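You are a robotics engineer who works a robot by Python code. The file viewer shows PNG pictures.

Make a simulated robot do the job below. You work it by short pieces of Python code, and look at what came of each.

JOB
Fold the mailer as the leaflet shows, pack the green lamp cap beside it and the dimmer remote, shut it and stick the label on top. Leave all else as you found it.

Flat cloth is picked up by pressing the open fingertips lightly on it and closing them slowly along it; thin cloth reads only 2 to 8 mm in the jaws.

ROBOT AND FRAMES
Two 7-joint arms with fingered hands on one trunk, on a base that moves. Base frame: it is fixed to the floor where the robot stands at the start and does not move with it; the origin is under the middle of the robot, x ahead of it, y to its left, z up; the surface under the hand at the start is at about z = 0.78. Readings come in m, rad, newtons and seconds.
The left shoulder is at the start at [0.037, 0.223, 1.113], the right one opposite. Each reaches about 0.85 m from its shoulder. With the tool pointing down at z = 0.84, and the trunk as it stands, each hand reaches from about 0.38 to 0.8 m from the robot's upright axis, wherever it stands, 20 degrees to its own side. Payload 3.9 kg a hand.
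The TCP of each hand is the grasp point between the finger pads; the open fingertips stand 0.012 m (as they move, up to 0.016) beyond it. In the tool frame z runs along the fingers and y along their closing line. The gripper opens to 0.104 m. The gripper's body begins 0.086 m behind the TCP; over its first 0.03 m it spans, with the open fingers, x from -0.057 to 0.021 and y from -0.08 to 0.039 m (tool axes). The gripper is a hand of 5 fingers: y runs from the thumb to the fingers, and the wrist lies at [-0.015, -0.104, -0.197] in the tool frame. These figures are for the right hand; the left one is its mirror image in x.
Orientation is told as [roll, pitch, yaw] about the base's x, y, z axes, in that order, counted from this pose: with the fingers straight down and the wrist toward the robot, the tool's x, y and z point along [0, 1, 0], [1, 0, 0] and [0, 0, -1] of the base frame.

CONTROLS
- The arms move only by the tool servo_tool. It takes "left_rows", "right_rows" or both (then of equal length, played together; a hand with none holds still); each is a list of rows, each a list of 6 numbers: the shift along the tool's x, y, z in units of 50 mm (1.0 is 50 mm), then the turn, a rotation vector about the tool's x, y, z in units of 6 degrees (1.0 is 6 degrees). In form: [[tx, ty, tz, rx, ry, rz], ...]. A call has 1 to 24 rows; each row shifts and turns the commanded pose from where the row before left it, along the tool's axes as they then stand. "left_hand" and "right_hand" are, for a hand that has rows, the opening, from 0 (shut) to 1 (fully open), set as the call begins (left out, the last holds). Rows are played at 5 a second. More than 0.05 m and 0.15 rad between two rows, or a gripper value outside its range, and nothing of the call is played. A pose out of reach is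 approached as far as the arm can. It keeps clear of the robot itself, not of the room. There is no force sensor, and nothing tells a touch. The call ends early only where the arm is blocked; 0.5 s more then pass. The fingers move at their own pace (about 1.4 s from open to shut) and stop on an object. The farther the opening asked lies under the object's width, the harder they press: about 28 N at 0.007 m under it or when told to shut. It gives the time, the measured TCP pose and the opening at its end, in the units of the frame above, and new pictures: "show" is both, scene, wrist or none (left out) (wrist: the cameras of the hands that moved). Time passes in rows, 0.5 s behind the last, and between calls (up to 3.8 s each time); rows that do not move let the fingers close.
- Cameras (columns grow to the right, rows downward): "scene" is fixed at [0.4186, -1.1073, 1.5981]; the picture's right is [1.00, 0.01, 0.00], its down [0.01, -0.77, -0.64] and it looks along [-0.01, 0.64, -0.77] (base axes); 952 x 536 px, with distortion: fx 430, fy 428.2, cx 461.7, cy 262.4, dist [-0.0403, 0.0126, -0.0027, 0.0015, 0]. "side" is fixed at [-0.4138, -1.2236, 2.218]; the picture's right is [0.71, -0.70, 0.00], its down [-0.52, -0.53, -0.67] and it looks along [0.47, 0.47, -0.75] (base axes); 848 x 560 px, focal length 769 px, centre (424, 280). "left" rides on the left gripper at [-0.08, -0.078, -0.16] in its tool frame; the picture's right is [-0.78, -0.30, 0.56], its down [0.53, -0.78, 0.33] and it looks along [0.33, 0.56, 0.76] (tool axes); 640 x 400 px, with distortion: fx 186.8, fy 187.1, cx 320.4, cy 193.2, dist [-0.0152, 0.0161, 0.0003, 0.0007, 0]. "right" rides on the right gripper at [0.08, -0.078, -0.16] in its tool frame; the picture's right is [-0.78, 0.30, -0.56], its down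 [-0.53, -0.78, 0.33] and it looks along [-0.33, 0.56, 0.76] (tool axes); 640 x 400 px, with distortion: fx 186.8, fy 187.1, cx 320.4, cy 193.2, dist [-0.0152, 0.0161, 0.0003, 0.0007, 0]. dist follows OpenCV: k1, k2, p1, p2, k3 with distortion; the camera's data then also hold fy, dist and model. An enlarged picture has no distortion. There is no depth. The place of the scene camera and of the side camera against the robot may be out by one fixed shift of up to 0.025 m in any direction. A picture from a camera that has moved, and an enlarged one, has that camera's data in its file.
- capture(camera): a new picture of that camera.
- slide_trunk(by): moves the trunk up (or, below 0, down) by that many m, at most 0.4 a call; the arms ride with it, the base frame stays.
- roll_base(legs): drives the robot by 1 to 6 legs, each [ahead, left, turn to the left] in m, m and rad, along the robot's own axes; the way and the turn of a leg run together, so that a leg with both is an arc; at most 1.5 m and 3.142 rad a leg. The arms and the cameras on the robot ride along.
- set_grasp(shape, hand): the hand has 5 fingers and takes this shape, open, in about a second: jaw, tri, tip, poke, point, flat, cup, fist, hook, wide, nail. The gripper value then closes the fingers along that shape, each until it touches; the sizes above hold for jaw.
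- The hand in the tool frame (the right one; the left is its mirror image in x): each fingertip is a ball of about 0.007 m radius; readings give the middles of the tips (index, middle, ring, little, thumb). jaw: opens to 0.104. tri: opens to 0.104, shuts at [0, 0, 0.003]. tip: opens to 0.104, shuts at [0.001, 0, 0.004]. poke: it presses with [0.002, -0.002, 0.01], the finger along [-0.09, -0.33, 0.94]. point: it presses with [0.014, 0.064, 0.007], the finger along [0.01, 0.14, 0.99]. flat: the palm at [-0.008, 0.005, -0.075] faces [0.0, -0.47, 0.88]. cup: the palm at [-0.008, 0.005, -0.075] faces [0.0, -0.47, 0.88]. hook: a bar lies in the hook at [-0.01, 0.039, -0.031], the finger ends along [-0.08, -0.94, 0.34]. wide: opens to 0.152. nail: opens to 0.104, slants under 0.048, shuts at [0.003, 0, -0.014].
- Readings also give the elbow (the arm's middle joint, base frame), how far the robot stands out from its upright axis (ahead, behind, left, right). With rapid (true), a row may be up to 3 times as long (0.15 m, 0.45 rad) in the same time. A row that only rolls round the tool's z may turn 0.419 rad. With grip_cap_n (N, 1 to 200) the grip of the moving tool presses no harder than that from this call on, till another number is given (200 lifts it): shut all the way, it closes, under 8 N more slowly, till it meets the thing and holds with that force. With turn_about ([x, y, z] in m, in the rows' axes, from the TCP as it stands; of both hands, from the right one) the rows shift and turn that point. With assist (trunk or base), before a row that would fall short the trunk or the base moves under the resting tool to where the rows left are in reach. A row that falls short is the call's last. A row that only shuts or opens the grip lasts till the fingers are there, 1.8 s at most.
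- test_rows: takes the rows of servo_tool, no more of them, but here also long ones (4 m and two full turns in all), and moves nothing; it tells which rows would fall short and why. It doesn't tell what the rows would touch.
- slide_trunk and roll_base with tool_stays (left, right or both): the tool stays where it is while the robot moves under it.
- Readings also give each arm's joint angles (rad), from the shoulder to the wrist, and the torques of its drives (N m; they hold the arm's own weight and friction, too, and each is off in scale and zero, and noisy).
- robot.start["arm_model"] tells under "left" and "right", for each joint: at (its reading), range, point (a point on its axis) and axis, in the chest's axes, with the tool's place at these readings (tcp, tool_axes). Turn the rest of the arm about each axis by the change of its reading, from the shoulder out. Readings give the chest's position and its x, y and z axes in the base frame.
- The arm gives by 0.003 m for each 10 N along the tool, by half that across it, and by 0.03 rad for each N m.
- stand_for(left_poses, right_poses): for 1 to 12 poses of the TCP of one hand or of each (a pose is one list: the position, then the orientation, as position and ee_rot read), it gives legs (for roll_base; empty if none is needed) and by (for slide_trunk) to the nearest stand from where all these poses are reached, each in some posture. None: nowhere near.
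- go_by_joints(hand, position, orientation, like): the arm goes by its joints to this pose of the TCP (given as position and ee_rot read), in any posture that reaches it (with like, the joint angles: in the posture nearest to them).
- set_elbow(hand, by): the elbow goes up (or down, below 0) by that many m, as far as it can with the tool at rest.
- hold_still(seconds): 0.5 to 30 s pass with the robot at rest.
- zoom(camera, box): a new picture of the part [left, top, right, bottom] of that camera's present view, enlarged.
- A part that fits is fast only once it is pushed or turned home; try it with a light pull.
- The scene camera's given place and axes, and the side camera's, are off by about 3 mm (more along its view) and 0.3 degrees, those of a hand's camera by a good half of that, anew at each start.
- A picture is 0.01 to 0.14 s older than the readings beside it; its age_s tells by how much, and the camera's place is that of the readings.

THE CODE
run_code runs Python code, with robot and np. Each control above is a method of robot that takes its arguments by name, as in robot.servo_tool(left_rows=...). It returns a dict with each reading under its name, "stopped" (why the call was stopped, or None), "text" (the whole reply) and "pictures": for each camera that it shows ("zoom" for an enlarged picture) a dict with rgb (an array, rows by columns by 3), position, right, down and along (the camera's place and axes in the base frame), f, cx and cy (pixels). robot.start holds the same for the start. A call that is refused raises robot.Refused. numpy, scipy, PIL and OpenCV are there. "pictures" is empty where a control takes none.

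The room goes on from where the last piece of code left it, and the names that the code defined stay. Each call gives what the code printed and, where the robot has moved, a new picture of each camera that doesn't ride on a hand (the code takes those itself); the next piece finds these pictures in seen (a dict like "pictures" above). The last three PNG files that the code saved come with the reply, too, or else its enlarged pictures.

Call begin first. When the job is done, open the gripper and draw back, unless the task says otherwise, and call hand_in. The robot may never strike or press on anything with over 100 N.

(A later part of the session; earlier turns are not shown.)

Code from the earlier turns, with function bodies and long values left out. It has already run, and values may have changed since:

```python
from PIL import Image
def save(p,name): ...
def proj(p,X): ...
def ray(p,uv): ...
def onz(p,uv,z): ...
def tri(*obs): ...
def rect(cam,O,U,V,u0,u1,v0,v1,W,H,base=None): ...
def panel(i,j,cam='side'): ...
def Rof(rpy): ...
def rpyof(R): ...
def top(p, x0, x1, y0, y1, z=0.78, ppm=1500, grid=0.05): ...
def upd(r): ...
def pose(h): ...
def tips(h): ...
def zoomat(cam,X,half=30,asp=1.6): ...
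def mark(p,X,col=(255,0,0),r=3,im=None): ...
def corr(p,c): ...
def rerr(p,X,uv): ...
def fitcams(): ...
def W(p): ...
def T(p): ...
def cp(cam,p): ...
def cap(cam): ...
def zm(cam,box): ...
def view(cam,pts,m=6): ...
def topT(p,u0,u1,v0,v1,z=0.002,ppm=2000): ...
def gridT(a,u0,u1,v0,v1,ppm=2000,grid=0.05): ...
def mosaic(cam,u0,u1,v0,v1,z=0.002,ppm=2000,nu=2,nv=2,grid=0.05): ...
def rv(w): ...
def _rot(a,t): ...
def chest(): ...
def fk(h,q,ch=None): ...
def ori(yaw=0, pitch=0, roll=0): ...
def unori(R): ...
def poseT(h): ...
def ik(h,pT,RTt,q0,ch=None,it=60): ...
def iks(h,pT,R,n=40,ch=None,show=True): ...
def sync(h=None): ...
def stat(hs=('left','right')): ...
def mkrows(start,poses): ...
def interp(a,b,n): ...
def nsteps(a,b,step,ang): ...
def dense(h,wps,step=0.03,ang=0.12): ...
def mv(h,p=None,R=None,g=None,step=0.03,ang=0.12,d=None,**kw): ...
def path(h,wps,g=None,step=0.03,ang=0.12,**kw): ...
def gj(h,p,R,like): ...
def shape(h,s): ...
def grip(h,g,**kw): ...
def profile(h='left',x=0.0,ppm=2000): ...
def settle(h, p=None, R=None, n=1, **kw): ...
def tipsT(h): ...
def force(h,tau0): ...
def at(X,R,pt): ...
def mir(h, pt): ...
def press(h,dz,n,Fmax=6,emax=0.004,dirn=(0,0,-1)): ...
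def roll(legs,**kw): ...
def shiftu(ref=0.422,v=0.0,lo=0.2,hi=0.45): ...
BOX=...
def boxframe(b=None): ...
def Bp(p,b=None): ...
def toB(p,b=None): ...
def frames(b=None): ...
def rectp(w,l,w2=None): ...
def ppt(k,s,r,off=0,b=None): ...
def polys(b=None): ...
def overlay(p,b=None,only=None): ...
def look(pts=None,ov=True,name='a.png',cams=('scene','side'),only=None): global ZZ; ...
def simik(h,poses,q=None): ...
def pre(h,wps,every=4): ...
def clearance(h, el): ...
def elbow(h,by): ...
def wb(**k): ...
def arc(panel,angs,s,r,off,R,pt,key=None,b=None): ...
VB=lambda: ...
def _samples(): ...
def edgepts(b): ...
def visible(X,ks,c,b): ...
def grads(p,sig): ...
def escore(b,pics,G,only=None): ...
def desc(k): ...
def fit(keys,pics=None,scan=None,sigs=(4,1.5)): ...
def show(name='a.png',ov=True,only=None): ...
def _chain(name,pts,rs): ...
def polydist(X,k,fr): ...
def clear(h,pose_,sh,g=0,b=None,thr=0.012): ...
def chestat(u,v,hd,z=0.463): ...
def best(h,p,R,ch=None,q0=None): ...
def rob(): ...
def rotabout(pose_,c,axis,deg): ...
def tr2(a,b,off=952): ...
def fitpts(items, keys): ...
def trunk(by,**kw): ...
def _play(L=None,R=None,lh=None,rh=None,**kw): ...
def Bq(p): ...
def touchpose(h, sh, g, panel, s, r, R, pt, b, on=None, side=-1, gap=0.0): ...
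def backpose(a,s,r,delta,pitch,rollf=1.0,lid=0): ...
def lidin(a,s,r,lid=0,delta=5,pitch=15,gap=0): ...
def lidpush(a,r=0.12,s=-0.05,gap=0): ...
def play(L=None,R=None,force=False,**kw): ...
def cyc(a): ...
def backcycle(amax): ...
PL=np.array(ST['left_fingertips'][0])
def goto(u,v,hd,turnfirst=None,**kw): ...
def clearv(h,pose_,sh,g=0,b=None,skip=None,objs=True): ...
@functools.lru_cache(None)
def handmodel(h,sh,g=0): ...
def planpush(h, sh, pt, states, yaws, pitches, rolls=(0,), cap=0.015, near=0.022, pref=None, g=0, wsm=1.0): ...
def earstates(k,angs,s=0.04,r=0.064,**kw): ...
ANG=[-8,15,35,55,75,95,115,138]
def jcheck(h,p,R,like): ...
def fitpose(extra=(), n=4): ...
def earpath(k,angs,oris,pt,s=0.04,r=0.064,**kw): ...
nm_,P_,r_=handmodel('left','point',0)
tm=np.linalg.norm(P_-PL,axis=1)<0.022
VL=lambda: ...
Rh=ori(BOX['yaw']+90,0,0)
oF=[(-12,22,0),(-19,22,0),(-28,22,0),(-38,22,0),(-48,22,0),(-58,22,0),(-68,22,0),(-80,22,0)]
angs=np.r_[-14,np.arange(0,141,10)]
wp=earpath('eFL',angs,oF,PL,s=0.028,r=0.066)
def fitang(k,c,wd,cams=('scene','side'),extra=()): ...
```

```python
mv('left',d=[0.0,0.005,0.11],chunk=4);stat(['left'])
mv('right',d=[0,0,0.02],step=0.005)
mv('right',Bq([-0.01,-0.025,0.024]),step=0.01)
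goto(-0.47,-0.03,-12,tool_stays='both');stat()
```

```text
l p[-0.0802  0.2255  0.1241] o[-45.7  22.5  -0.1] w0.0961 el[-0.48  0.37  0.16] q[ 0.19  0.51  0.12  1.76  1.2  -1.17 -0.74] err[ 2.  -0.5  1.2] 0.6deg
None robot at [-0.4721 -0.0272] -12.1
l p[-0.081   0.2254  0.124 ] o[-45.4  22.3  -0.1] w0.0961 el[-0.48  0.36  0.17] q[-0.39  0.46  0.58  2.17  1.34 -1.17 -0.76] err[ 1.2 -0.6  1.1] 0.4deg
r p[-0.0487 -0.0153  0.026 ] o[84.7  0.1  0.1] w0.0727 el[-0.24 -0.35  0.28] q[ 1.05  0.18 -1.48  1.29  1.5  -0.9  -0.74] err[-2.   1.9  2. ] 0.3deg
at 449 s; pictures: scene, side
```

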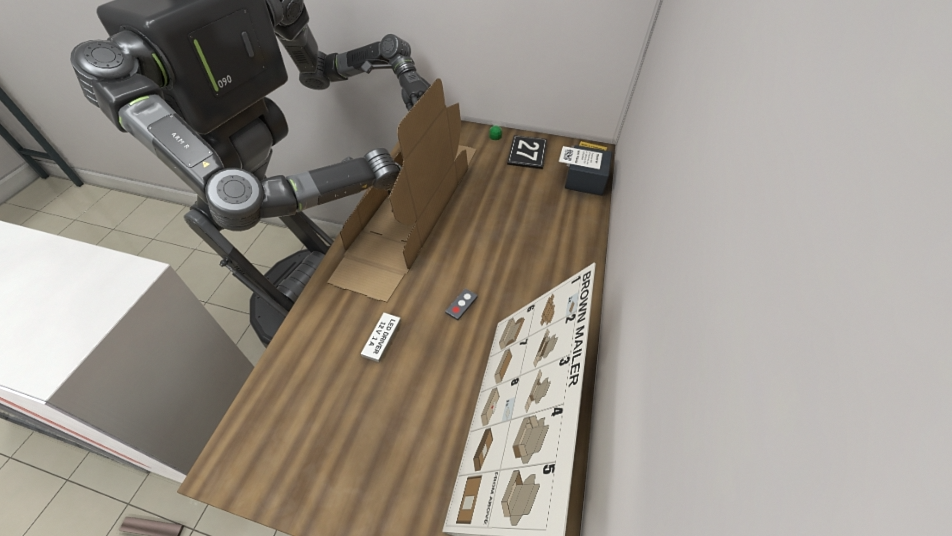

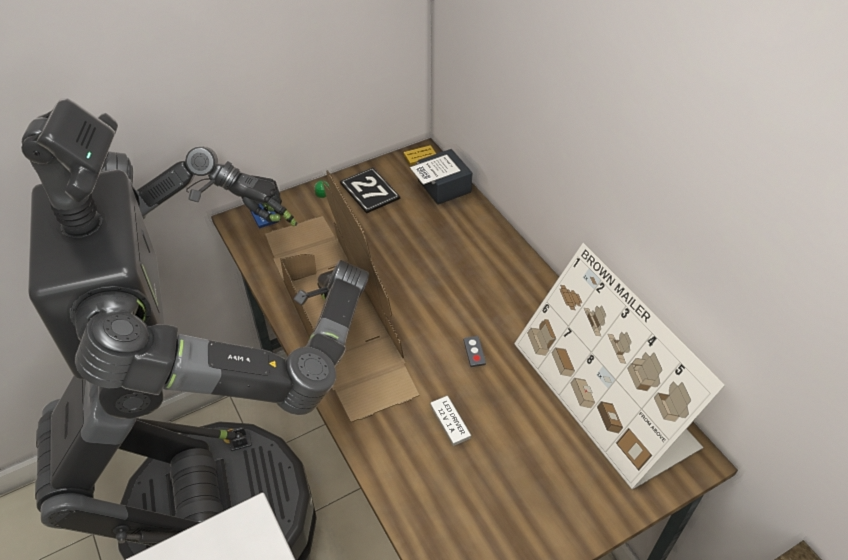

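```python
Rh=ori(BOX['yaw']+82,0,0)
for ub in(0.026,0.030,0.034): print(ub,clear('right',(Bq([ub,-0.025,0.012]),Rh),'jaw',0.7,b=wb(B=85,eBL=140),thr=0.015))
path('right',[(Bq([0.0,-0.025,0.02]),Rh),(Bq([0.032,-0.025,0.018]),Rh)],step=0.006)
mv('right',d=[0,0,-0.016],step=0.004);stat(['right'])
BOX.update(B=86,F=90);look(ov=False);fitpose(['F','B'],2);show()
pB,gB=planpush('left','point',PL,earstates('eBL',[-12]+ANG[1:],s=0.028,r=0.066),range(-150,-29,10),range(-10,41,10),(-20,-10,0,10),wsm=2)
```

```text
0.026 base/middle_tip:-0 table/middle_tip:1 B/little:6 lid/little:9
0.03 base/middle_tip:-0 table/middle_tip:1 B/little:2 lid/little:5
0.034 B/little:-2 base/middle_tip:-0 lid/little:1 table/middle_tip:1
r p[-0.0056 -0.0171  0.0101] o[76.8  0.3 -0.1] w0.0719 el[-0.23 -0.32  0.27] q[ 1.03  0.1  -1.44  1.09  1.48 -0.86 -0.75] err[-0.6  3.8  8.1] 0.4deg
pose {'u': -0.0355, 'v': 0.006, 'yaw': -5.1, 'F': 90.2, 'B': 85.8} 738
[((-40, 30, 0), 3), ((-70, 0, -20), 4), ((-80, 0, -20), 11), ((-80, 10, -20), 16), ((-80, 10, -20), 18), ((-80, 10, -10), 17), ((-80, 20, -10), 18), ((-70, 20, -10), 15)]
at 453 s; pictures: scene, side, a.png
```

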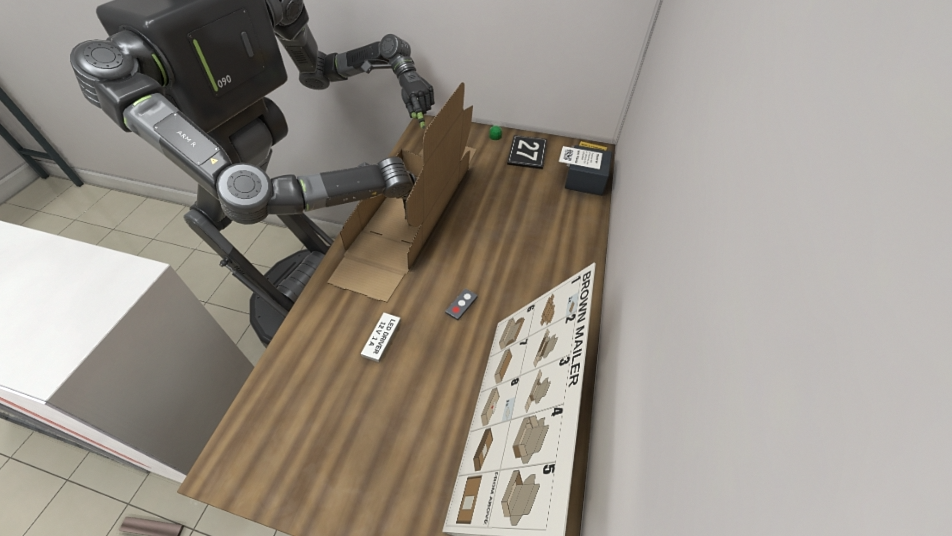

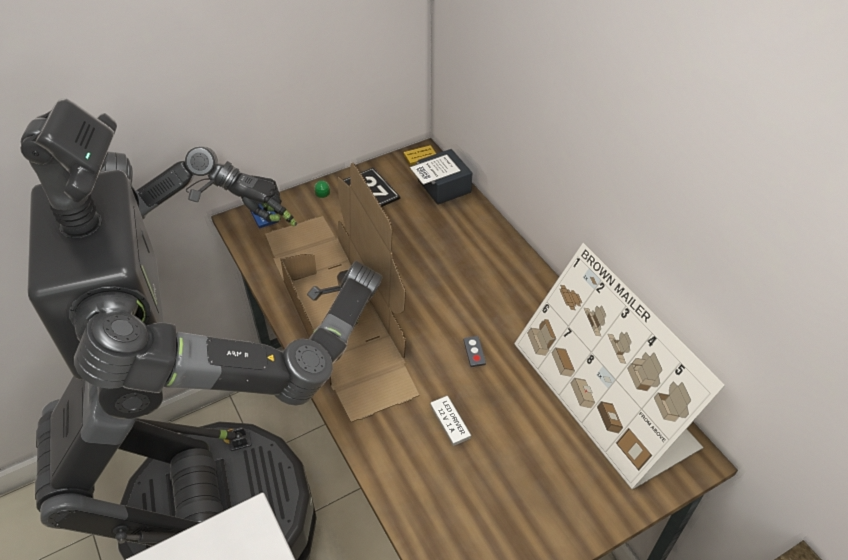

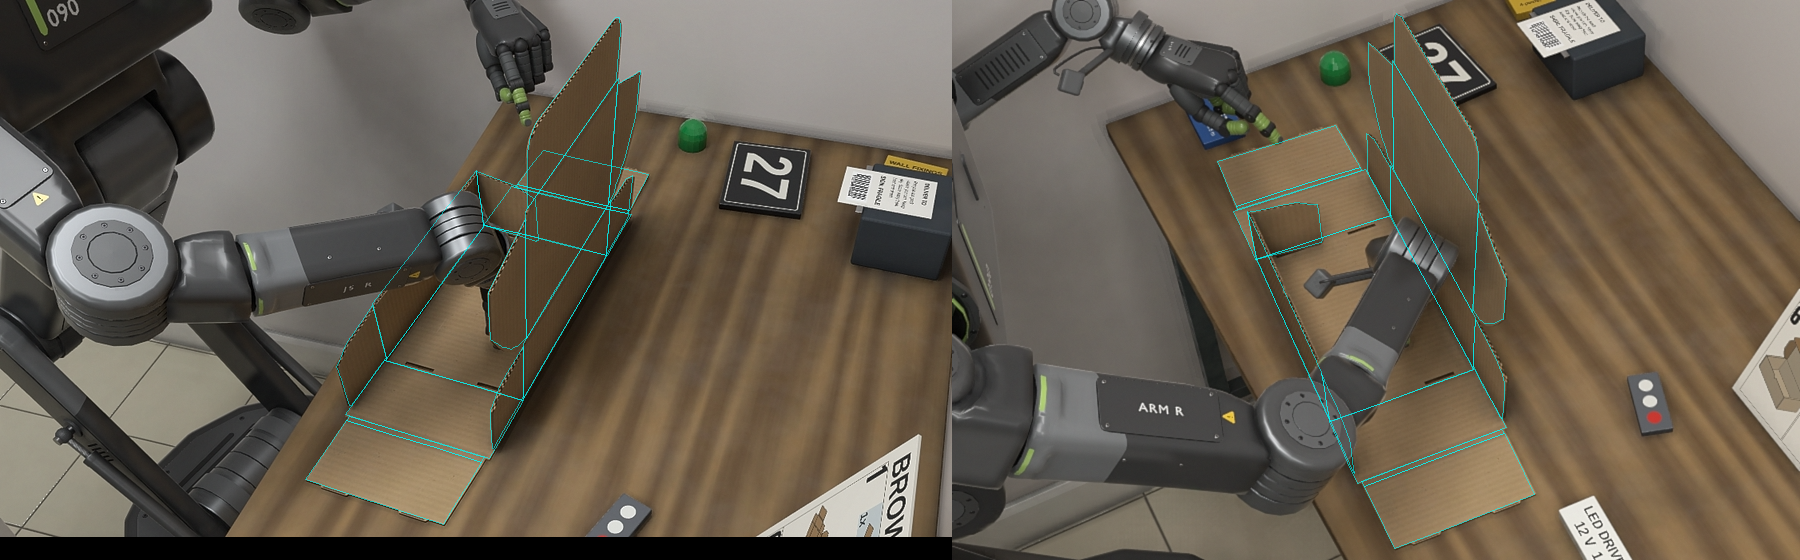

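```python
oB=[(-85,2,-18),(-85,2,-18),(-83,4,-18),(-82,8,-18),(-80,10,-16),(-80,12,-12),(-78,18,-10),(-72,20,-10)]
angs=np.r_[-12,np.arange(0,141,10)]
wp=earpath('eBL',angs,oB,PL,s=0.028,r=0.066)
for w,a in list(zip(wp,angs))[::2]: print(a,round(1000*clearv('left',w,'point',0,wb(eBL=a),{'eBL':tm})),clear('left',w,'point',b=wb(eBL=a),thr=0.015))
ap=[at(Bq([0.0,0.26,0.09]),ori(-65,10,-10),PL),at(Bq([0.07,0.255,0.05]),ori(-82,2,-18),PL),at(Bq([0.112,0.245,0.035]),ori(-85,2,-18),PL),wp[0]]
print([clear('left',w,'point',thr=0.015) for w in dense('left',ap,0.02,0.2)])
pre('left',ap+wp[1:],5)
```

```text
-12 0 eBL/index:-1
10 6 eBL/index_tip:1
30 10 eBL/index_tip:1
50 15 eBL/index_tip:1
70 17 eBL/index_tip:1
90 18 eBL/index_tip:1
110 18 eBL/index_tip:0
130 16 eBL/index_tip:0
['', '', 'wallL/wrist_tip:9', 'wallL/wrist_tip:-7', 'wallL/wrist_tip:-22', 'wallL/wrist_tip:-37', 'wallL/wrist_tip:-50', 'wallL/wrist_tip:-46', 'wallL/wrist_tip:-40', 'wallL/wrist_tip:-33', 'wallL/wrist_tip:-26', 'wallL/wrist_tip:-17', 'wallL/wrist_tip:-12', 'wallL/wrist_tip:-6', 'wallL/wrist_tip:-0', '', 'eBL/index_tip:14', 'eBL/thumb_tip:14']
0 [-0.34  0.55  0.55  2.04  1.41 -1.23 -0.82] e0.000 el [-0.45  0.38  0.18] wr [-0.16  0.38  0.26]
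5 [ 0.23  0.85  0.11  1.24  1.59 -1.6  -1.22] e0.000 el [-0.3   0.42  0.24] wr [0.   0.46 0.24]
9 [ 1.09  0.6  -0.4   0.13  1.25 -1.7  -1.77] e0.015 el [-0.13  0.31  0.33] wr [0.13 0.42 0.22]
10 [ 1.16  0.55 -0.41  0.05  1.2  -1.65 -1.83] e0.032 el [-0.13  0.31  0.32] wr [0.14 0.41 0.22]
11 [ 1.1   0.53 -0.39  0.13  1.22 -1.65 -1.75] e0.024 el [-0.12  0.29  0.32] wr [0.14 0.39 0.22]
12 [ 1.09  0.5  -0.39  0.13  1.22 -1.63 -1.72] e0.017 el [-0.12  0.28  0.32] wr [0.15 0.36 0.21]
13 [ 1.08  0.51 -0.39  0.13  1.23 -1.65 -1.73] e0.008 el [-0.12  0.28  0.32] wr [0.14 0.37 0.21]
15 [ 1.13  0.49 -0.4   0.05  1.22 -1.66 -1.81] e0.031 el [-0.12  0.28  0.33] wr [0.15 0.37 0.21]
16 [ 1.16  0.48 -0.4   0.05  1.22 -1.65 -1.85] e0.070 el [-0.11  0.27  0.34] wr [0.15 0.36 0.23]
17 [ 1.19  0.47 -0.39  0.05  1.22 -1.66 -1.9 ] e0.107 el [-0.11  0.27  0.35] wr [0.16 0.35 0.24]
18 [ 1.22  0.46 -0.38  0.05  1.23 -1.66 -1.94] e0.140 el [-0.11  0.27  0.35] wr [0.17 0.35 0.25]
19 [ 1.28  0.44 -0.38  0.05  1.23 -1.66 -2.  ] e0.195 el [-0.1   0.26  0.37] wr [0.18 0.33 0.28]
20 [ 1.47  0.36 -0.42  0.05  1.2  -1.65 -2.09] e0.339 el [-0.09  0.23  0.42] wr [0.21 0.28 0.39]
21 [ 2.95 -0.38 -0.6   0.05  1.06 -1.99 -2.28] e1.177 el [-0.4   0.05  0.74] wr [-0.36 -0.07  1.01]
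22 [ 2.95 -0.38 -0.65  0.05  1.08 -1.99 -2.24] e1.162 el [-0.4   0.05  0.74] wr [-0.36 -0.07  1.01]
23 [ 2.95 -0.38 -0.69  0.05  1.12 -1.99 -2.27] e1.162 el [-0.4   0.05  0.74] wr [-0.36 -0.07  1.01]
24 [ 2.95 -0.38 -0.74  0.05  1.18 -1.99 -2.3 ] e1.169 el [-0.4   0.05  0.74] wr [-0.36 -0.07  1.01]
25 [ 2.95 -0.38 -0.8   0.05  1.22 -1.99 -2.28] e1.168 el [-0.4   0.05  0.74] wr [-0.36 -0.07  1.01]
26 [ 2.95 -0.38 -0.9   0.05  1.25 -1.99 -2.22] e1.157 el [-0.4   0.05  0.74] wr [-0.36 -0.07  1.01]
27 [ 2.95 -0.38 -1.01  0.05  1.28 -1.99 -2.14] e1.145 el [-0.39  0.05  0.74] wr [-0.36 -0.07  1.01]
at 453 s; pictures: none, as the robot has not moved
```

```python
mv('left',*at(Bq([0.0,0.225,0.14]),ori(-45,5,0),PL),chunk=3);stat(['left'])
goto(-0.41,-0.045,-15,tool_stays='both');stat()
look(ov=False);fitpose(['F','B'],0);show()
nomask=np.zeros(len(P_),bool)
st=[(wb(),'base',Bq(p)) for p in ([0.03,0.228,0.10],[0.07,0.232,0.06],[0.095,0.234,0.04],[0.112,0.225,0.032])]+earstates('eBL',[-12]+ANG[1:],s=0.028,r=0.068)
pB,gB=planpush('left','point',PL,st,range(-120,-29,10),range(-20,31,10),(-20,-10,0,10),wsm=3)
pre('left',pB,5)
```

```text
tuck left [-0.48  0.36  0.17] -> [-0.46  0.32  0.14]
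tuck left [-0.41  0.36  0.17] -> [-0.39  0.32  0.14]
l p[-0.0455  0.2842  0.1341] o[-45.    5.8  -0.1] w0.0961 el[-0.37  0.34  0.16] q[-0.02  0.48  0.61  2.02  1.08 -1.67 -0.69] err[ 4.  -0.4 -0.4] 0.8deg
None robot at [-0.4091 -0.0447] -14.9
l p[-0.0464  0.2845  0.1345] o[-45.1   5.6  -0.2] w0.0961 el[-0.36  0.31  0.15] q[-0.24  0.39  0.87  2.17  1.18 -1.74 -0.75] err[ 3.1 -0.  -0. ] 0.6deg
r p[-0.0046 -0.016   0.0116] o[76.5  0.7 -0.1] w0.0755 el[-0.19 -0.36  0.27] q[ 1.01  0.14 -1.53  1.34  1.33 -0.81 -0.51] err[0.3 4.8 9.6] 0.9deg
pose {'u': -0.0354, 'v': 0.0064, 'yaw': -5.1, 'F': 91.8, 'B': 84.8} 717
[((-110, -10, -10), 22), ((-110, -10, -10), 22), ((-110, -10, -10), 16), ((-110, -10, -10), 19), ((-120, -10, -10), 5), ((-120, -10, -20), 11), ((-110, 0, -20), 14), ((-100, 10, -20), 18), ((-100, 10, -20), 17), ((-90, 10, -20), 17), ((-80, 20, -20), 17), ((-70, 20, -20), 15)]
0 [-0.2   0.46  0.81  2.12  1.2  -1.77 -0.79] e0.000 el [-0.35  0.33  0.16] wr [-0.1   0.38  0.32]
5 [ 0.08  0.74  0.39  1.73  1.31 -1.91 -1.13] e0.000 el [-0.25  0.38  0.21] wr [0.03 0.37 0.32]
10 [ 0.52  0.83 -0.18  1.28  1.29 -1.95 -1.55] e0.000 el [-0.16  0.37  0.25] wr [0.14 0.33 0.3 ]
15 [ 0.82  0.64 -0.39  0.78  1.11 -1.85 -1.84] e0.000 el [-0.09  0.3   0.27] wr [0.21 0.3  0.25]
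20 [ 0.75  0.63 -0.35  0.79  1.18 -1.97 -1.73] e0.000 el [-0.11  0.3   0.25] wr [0.2  0.3  0.22]
25 [ 0.44  0.66 -0.09  1.04  1.43 -1.93 -1.51] e0.000 el [-0.17  0.33  0.21] wr [0.13 0.34 0.18]
30 [ 0.12  0.57  0.16  1.3   1.57 -1.7  -1.3 ] e0.000 el [-0.25  0.33  0.17] wr [0.05 0.34 0.14]
32 [ 0.02  0.5   0.22  1.45  1.53 -1.54 -1.16] e0.000 el [-0.28  0.32  0.16] wr [0.02 0.32 0.14]
at 460 s; pictures: scene, side, a.png
```

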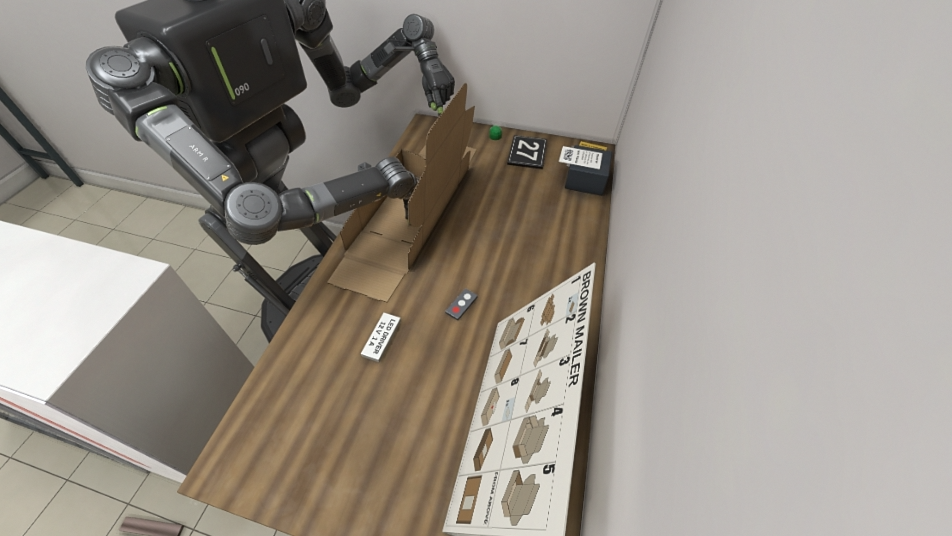

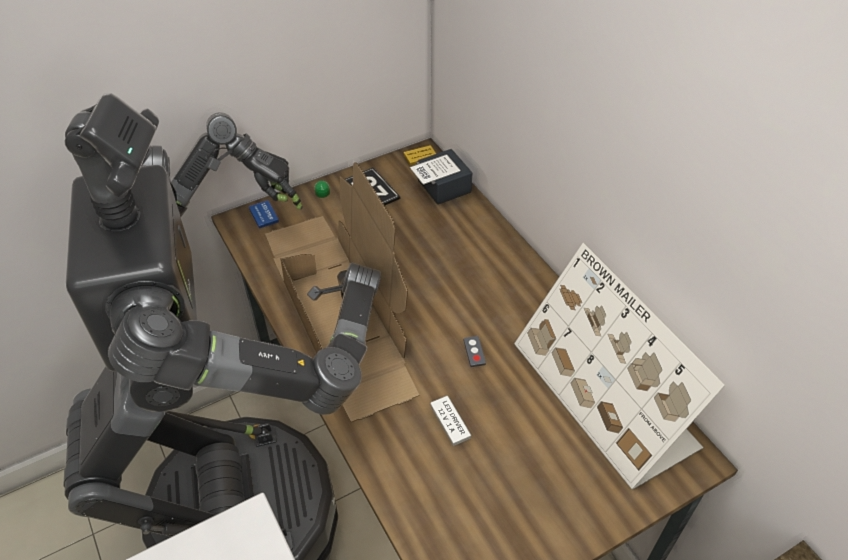

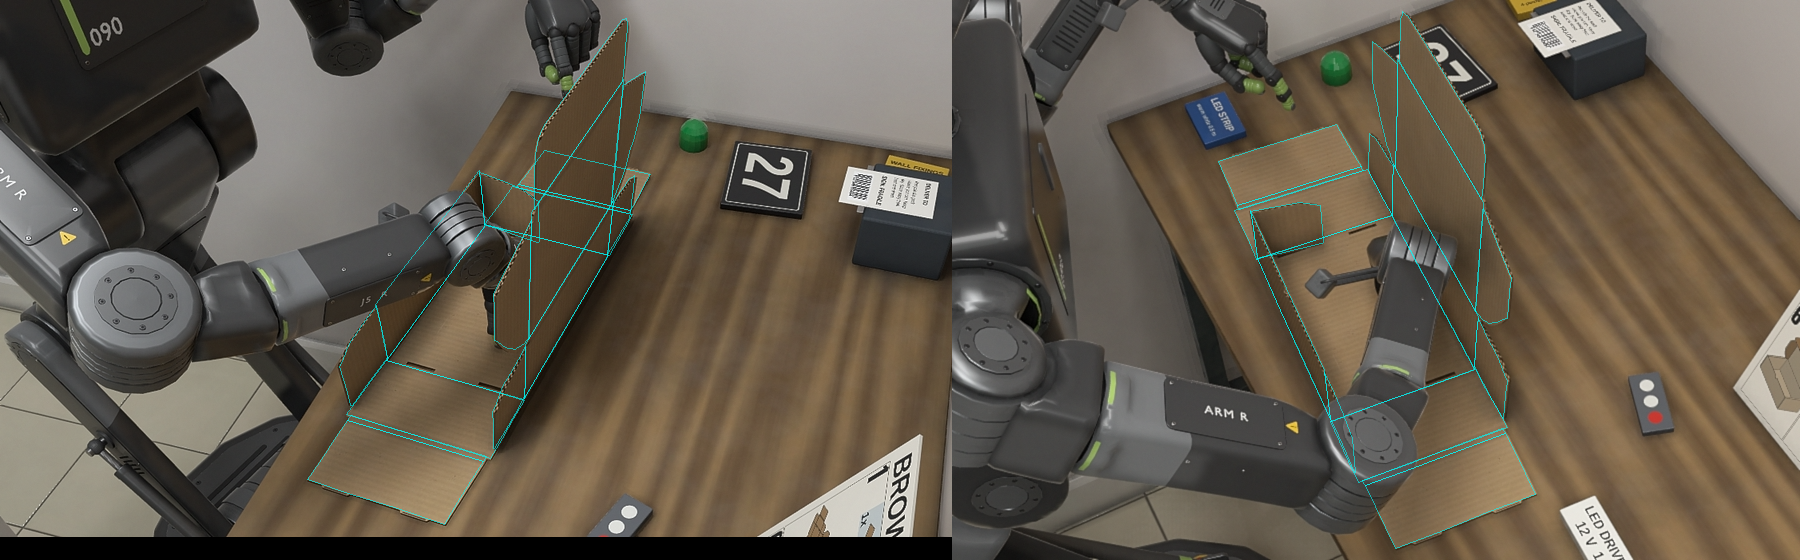

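```python
stat()
oB=[(-108,-8,-10),(-106,-6,-14),(-100,0,-16),(-95,8,-16),(-92,10,-16),(-86,12,-16),(-80,18,-16),(-70,20,-18)]
angs=np.r_[-12,np.arange(0,141,10)]
wp=earpath('eBL',angs,oB,PL,s=0.028,r=0.068)
print([round(1000*clearv('left',w,'point',0,wb(eBL=a),{'eBL':tm})) for w,a in zip(wp,angs)])
ap=[at(Bq([0.01,0.228,0.12]),ori(-70,-8,-5),PL)]+[at(Bq(p),ori(-105,-10,-8),PL) for p in ([0.04,0.23,0.09],[0.07,0.233,0.06],[0.095,0.235,0.04],[0.114,0.227,0.032])]+[wp[0]]
cl=[clearv('left',w,'point',0,wb(),{'eBL':tm}) for w in dense('left',ap,0.02,0.1)];print(np.round(np.array(cl)*1000))
pre('left',ap+wp[1:],6)
if min(cl[:-2])>0.003:
    path('left',ap,step=0.02,chunk=4);stat(['left'])
    look(ov=False)
else: Image.new('RGB',(8,8)).save('a.png')
```

```text
l p[-0.0464  0.2845  0.1345] o[-45.1   5.6  -0.2] w0.0961 el[-0.36  0.31  0.15] q[-0.24  0.39  0.87  2.17  1.18 -1.74 -0.75] err[ 3.1 -0.  -0. ] 0.6deg
r p[-0.0046 -0.016   0.0116] o[76.5  0.7 -0.1] w0.0755 el[-0.19 -0.36  0.27] q[ 1.01  0.14 -1.53  1.34  1.33 -0.81 -0.51] err[0.3 4.8 9.6] 0.9deg
[3, 5, 8, 10, 12, 13, 15, 17, 17, 18, 18, 17, 18, 17, 16, 13]
[22. 21. 21. 23. 27. 29. 33. 37. 42. 37. 32. 27. 28. 30. 28. 23. 25. 24. 20. 18. 15.]
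0 [-0.21  0.46  0.81  2.13  1.19 -1.78 -0.76] e0.000 el [-0.35  0.33  0.16] wr [-0.1   0.38  0.33]
6 [ 0.09  0.77  0.36  1.72  1.28 -1.92 -1.08] e0.000 el [-0.25  0.38  0.21] wr [0.03 0.37 0.33]
12 [ 0.51  0.76 -0.09  1.21  1.18 -1.92 -1.58] e0.000 el [-0.16  0.35  0.24] wr [0.14 0.34 0.28]
18 [ 0.69  0.64 -0.22  0.9   1.1  -1.88 -1.69] e0.000 el [-0.12  0.31  0.25] wr [0.19 0.31 0.24]
24 [ 0.34  0.65  0.08  1.14  1.36 -1.9  -1.48] e0.000 el [-0.19  0.33  0.2 ] wr [0.11 0.36 0.19]
30 [ 0.07  0.48  0.28  1.42  1.45 -1.7  -1.26] e0.000 el [-0.27  0.31  0.15] wr [0.04 0.34 0.15]
32 [ 0.03  0.42  0.31  1.48  1.43 -1.6  -1.17] e0.000 el [-0.28  0.3   0.14] wr [0.02 0.32 0.14]
tuck left [-0.32  0.38  0.2 ] -> [-0.31  0.35  0.17]
tuck left [-0.27  0.41  0.23] -> [-0.26  0.39  0.21]
tuck left [-0.26  0.39  0.21] -> [-0.25  0.36  0.19]
l p[0.1295 0.2429 0.0341] o[-107.9   -7.6   -9.7] w0.0961 el[-0.11  0.32  0.27] q[ 0.77  0.71 -0.46  0.86  1.29 -1.77 -1.68] err[ 3.2 -2.4  0.5] 0.5deg
at 474 s; pictures: scene, side, a.png
```

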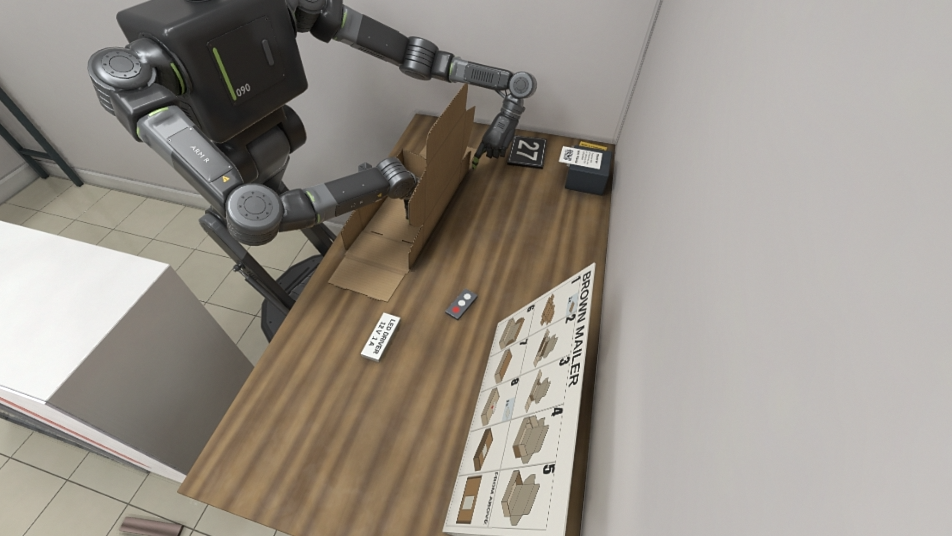

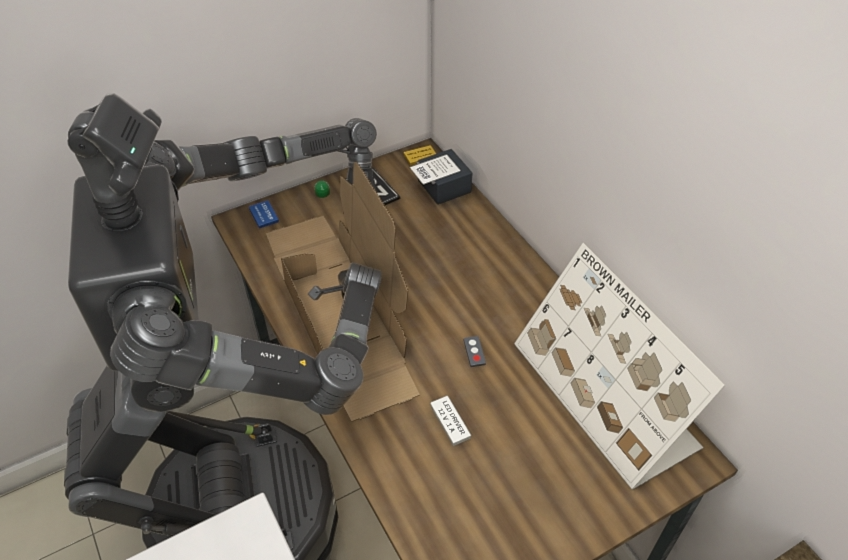

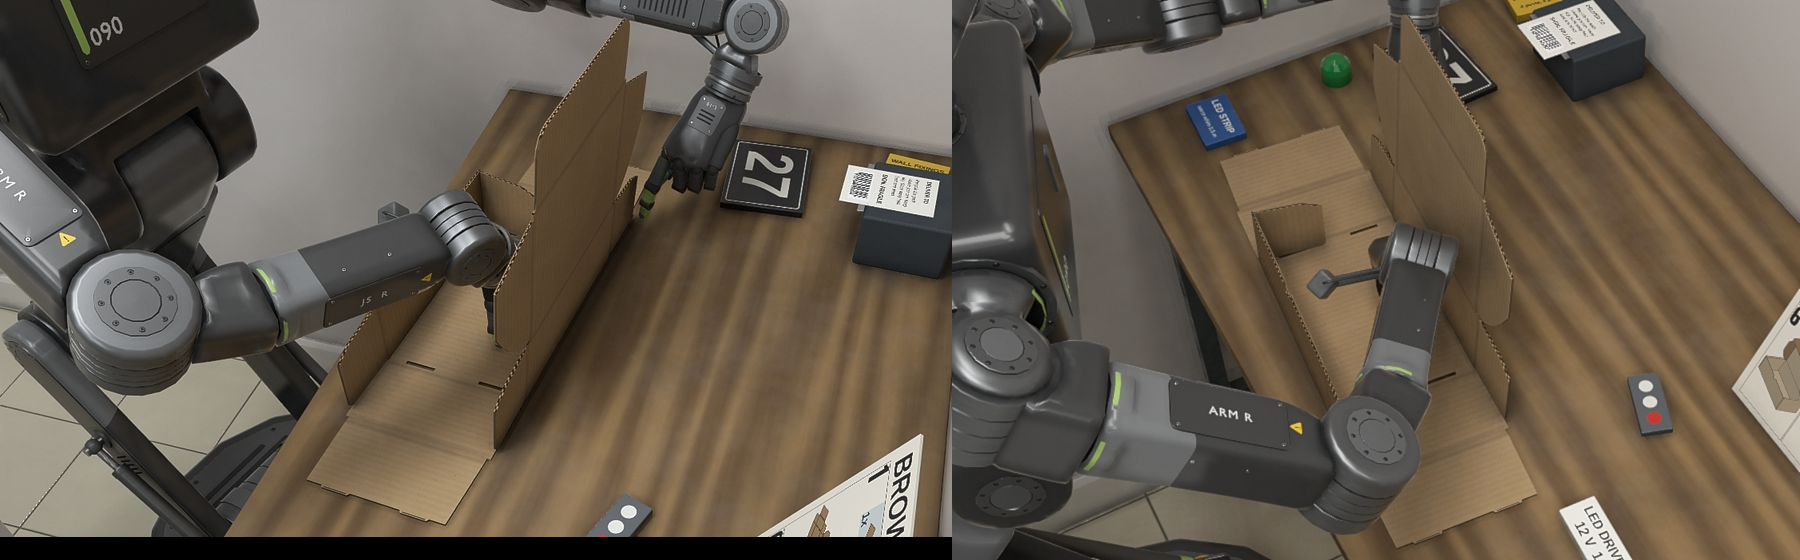

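```python
path('left',wp[1:8],step=0.012,chunk=2);stat(['left'])
fitang('eBL',60,15)
path('left',wp[8:],step=0.012,chunk=2);stat(['left'])
fitang('eBL',140,15);show('b.png')
path('left',earpath('eBL',np.arange(130,69,-15),oB,PL,s=0.028,r=0.068),step=0.015,chunk=2)
fitang('eBL',95,20);fitpose(['eBL','B'],0);show()
```

```text
l p[0.0341 0.2323 0.0212] o[-94.6   8.9 -15.9] w0.0960 el[-0.19  0.36  0.23] q[ 0.35  0.8  -0.18  1.14  1.62 -1.74 -1.47] err[ 1.  -2.4 -0. ] 0.5deg
eBL 66.0 15.4 9.9
tuck left [-0.22  0.37  0.22] -> [-0.22  0.35  0.2 ]
l p[0.0044 0.1453 0.0114] o[-70.3  20.6 -18. ] w0.0000 el[-0.28  0.33  0.16] q[-0.01  0.54  0.19  1.49  1.58 -1.48 -1.17] err[0.5 0.3 2.9] 0.7deg
eBL 135.0 11.9 5.6
eBL 99.0 11.7 1.8
pose {'u': -0.0271, 'v': -0.0097, 'yaw': -3.2, 'eBL': 89.0, 'B': 87.1} 650
at 494 s; pictures: scene, side, b.png, a.png
```

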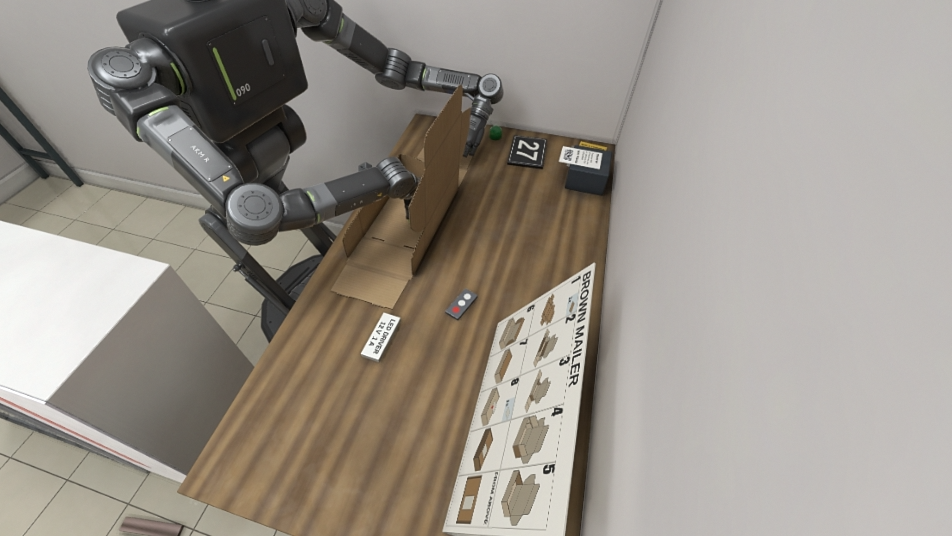

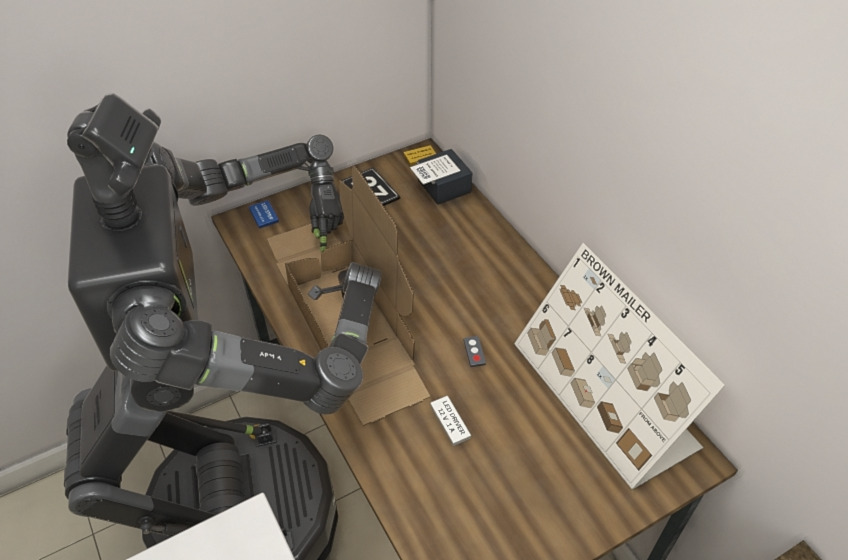

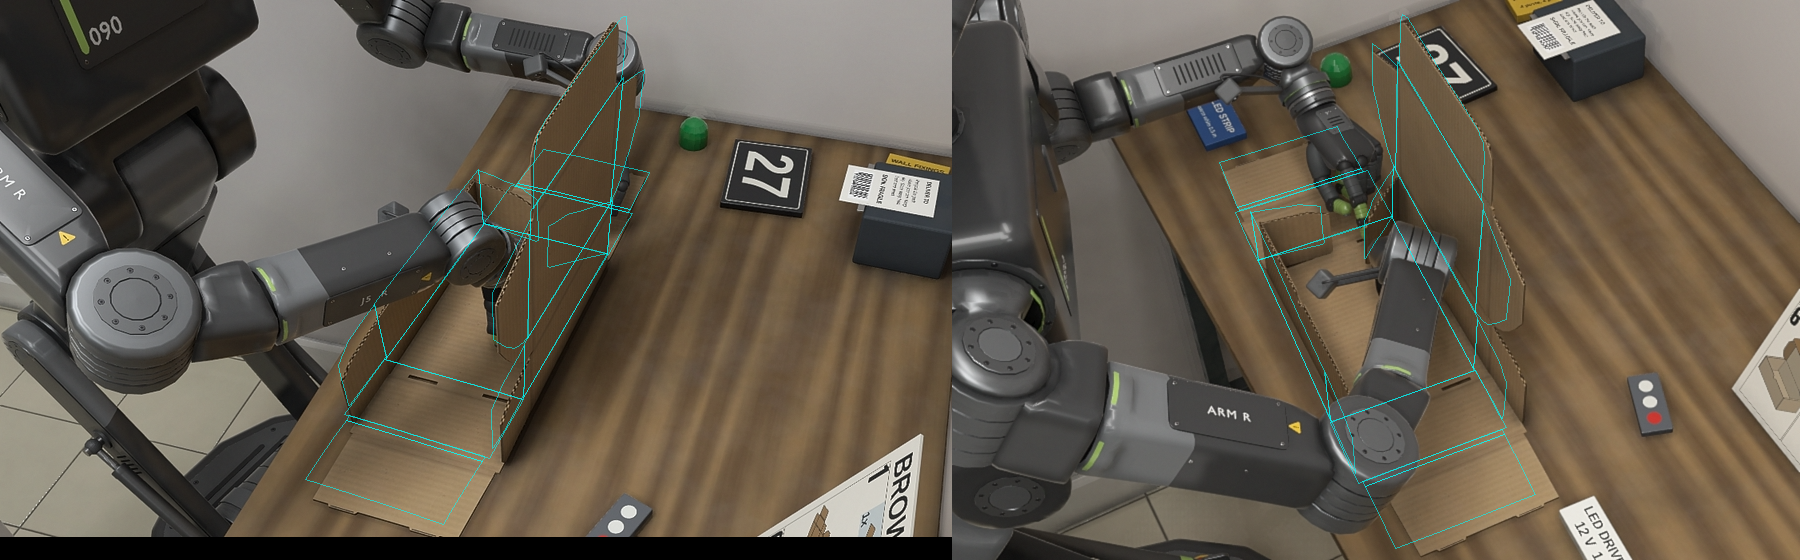

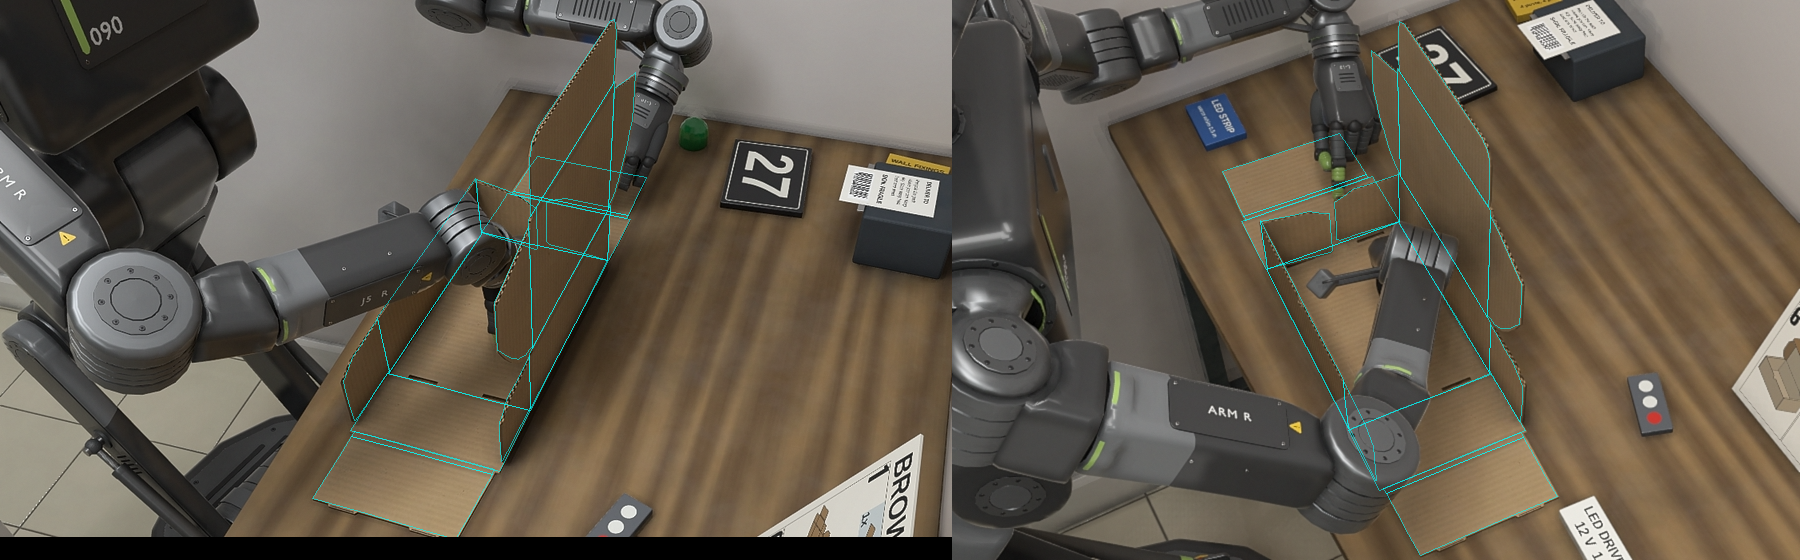

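```python
mv('right',d=[0,0,0.018],step=0.006)
Rh=ori(BOX['yaw']+82,0,0)
mv('right',Bq([0.032,-0.035,0.018]),Rh,step=0.006);mv('right',d=[0,0,-0.018],step=0.005);stat(['right'])
print(clear('right',poseT('right'),'jaw',0.7,b=wb(eBL=143),thr=0.03))
look(ov=False);fitpose(['eBL','B'],0)
path('left',earpath('eBL',np.r_[np.arange(80,140,15),142,130,110,90,70],oB,PL,s=0.028,r=0.068),step=0.02,chunk=12);stat(['left'])
fitpose(['B'],0) if False else None
look(ov=False);fitpose(['eBL','B'],2);fitang('eBL',95,15);show()
```

```text
r p[ 0.0036 -0.0424  0.0104] o[78.   0.4 -0.1] w0.0712 el[-0.2  -0.37  0.27] q[ 1.01  0.18 -1.5   1.33  1.4  -0.84 -0.61] err[ 0.7  4.1 10.4] 0.9deg
B/little:-2 base/middle_tip:-2 lid/little:-1 table/middle_tip:-0 dR/wrist_tip:15
pose {'u': -0.0273, 'v': -0.0102, 'yaw': -3.2, 'eBL': 87.5, 'B': 86.9} 666
l p[0.0271 0.2083 0.0189] o[-92.8  10.1 -15.9] w0.0959 el[-0.2   0.35  0.21] q[ 0.29  0.7  -0.04  1.22  1.52 -1.77 -1.4 ] err[ 1.4 -1.9  0.4] 0.6deg
pose {'u': -0.0272, 'v': -0.0103, 'yaw': -3.2, 'eBL': 91.0, 'B': 85.8} 673
eBL 91.0 19.1 7.4
at 502 s; pictures: scene, side, a.png
```

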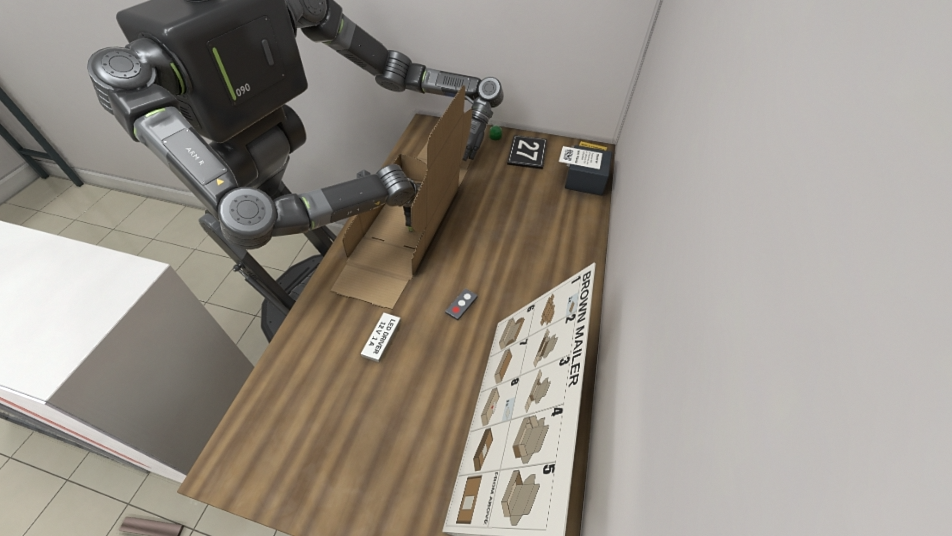

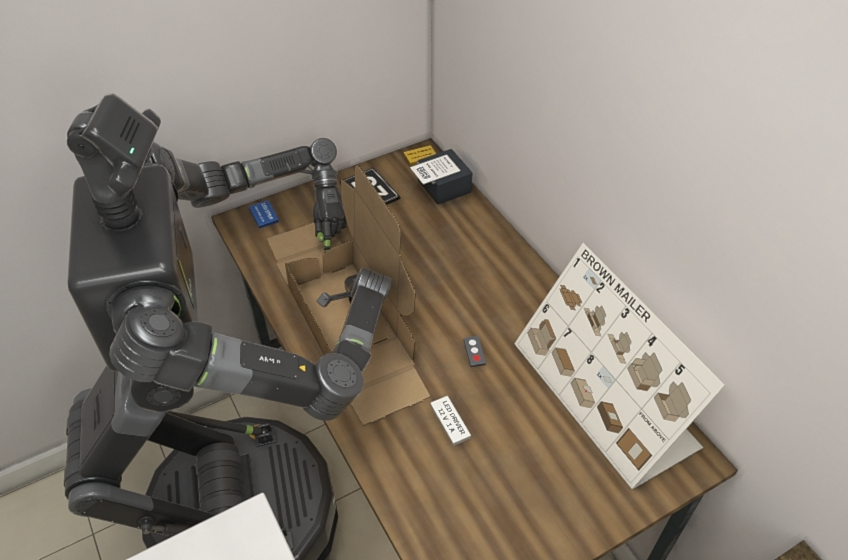

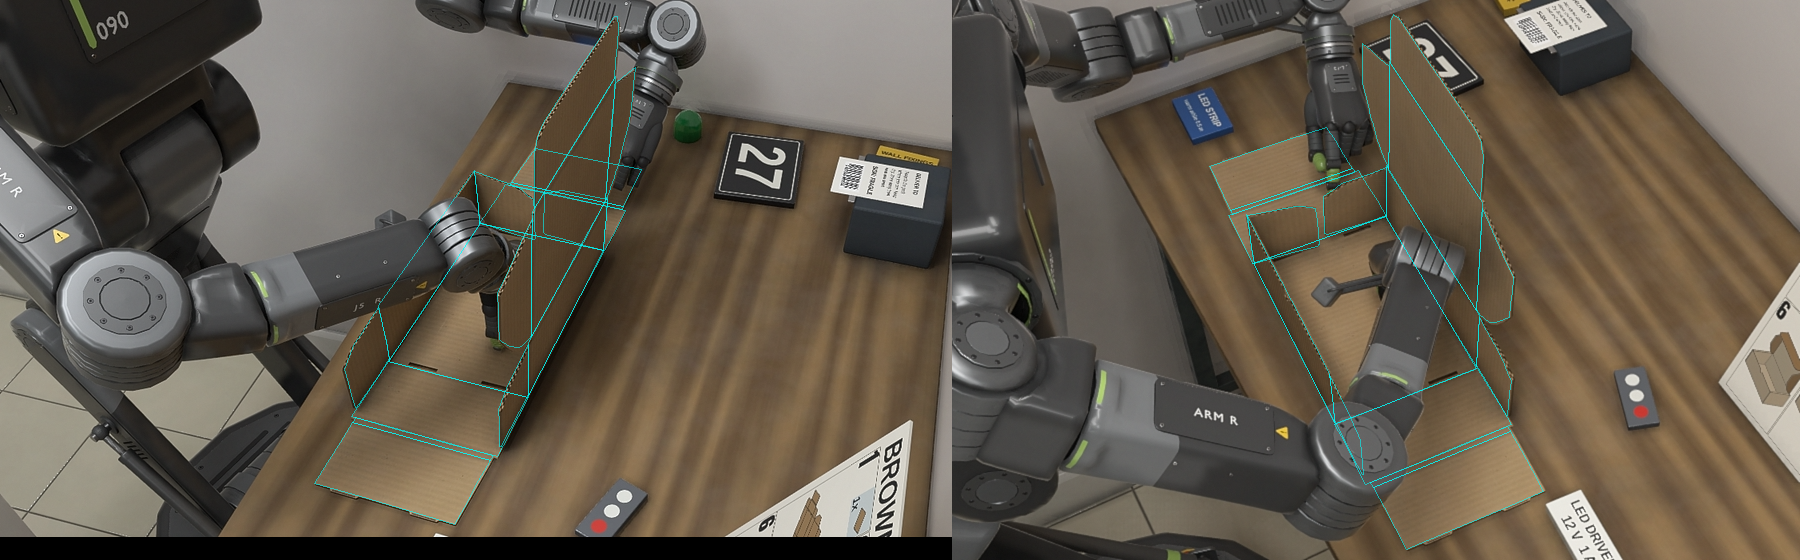

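```python
path('left',earpath('eBL',np.r_[np.arange(80,140,15),143],oB,PL,s=0.028,r=0.068),step=0.02,chunk=12)
path('left',earpath('eBL',[130,110,90,70],oB,PL,s=0.028,r=0.068),step=0.02,chunk=12)
look(ov=False);fitpose(['eBL','B'],0);fitang('eBL',95,15)
look([Bp([u,v,z]) for u in(-0.1,0.1) for v in(0.05,0.25) for z in(0,0.1)],cams=('side',))
```

```text
pose {'u': -0.0271, 'v': -0.0107, 'yaw': -3.2, 'eBL': 93.0, 'B': 85.1} 692
eBL 95.0 20.1 8.0
at 506 s; pictures: scene, side, a.png
```

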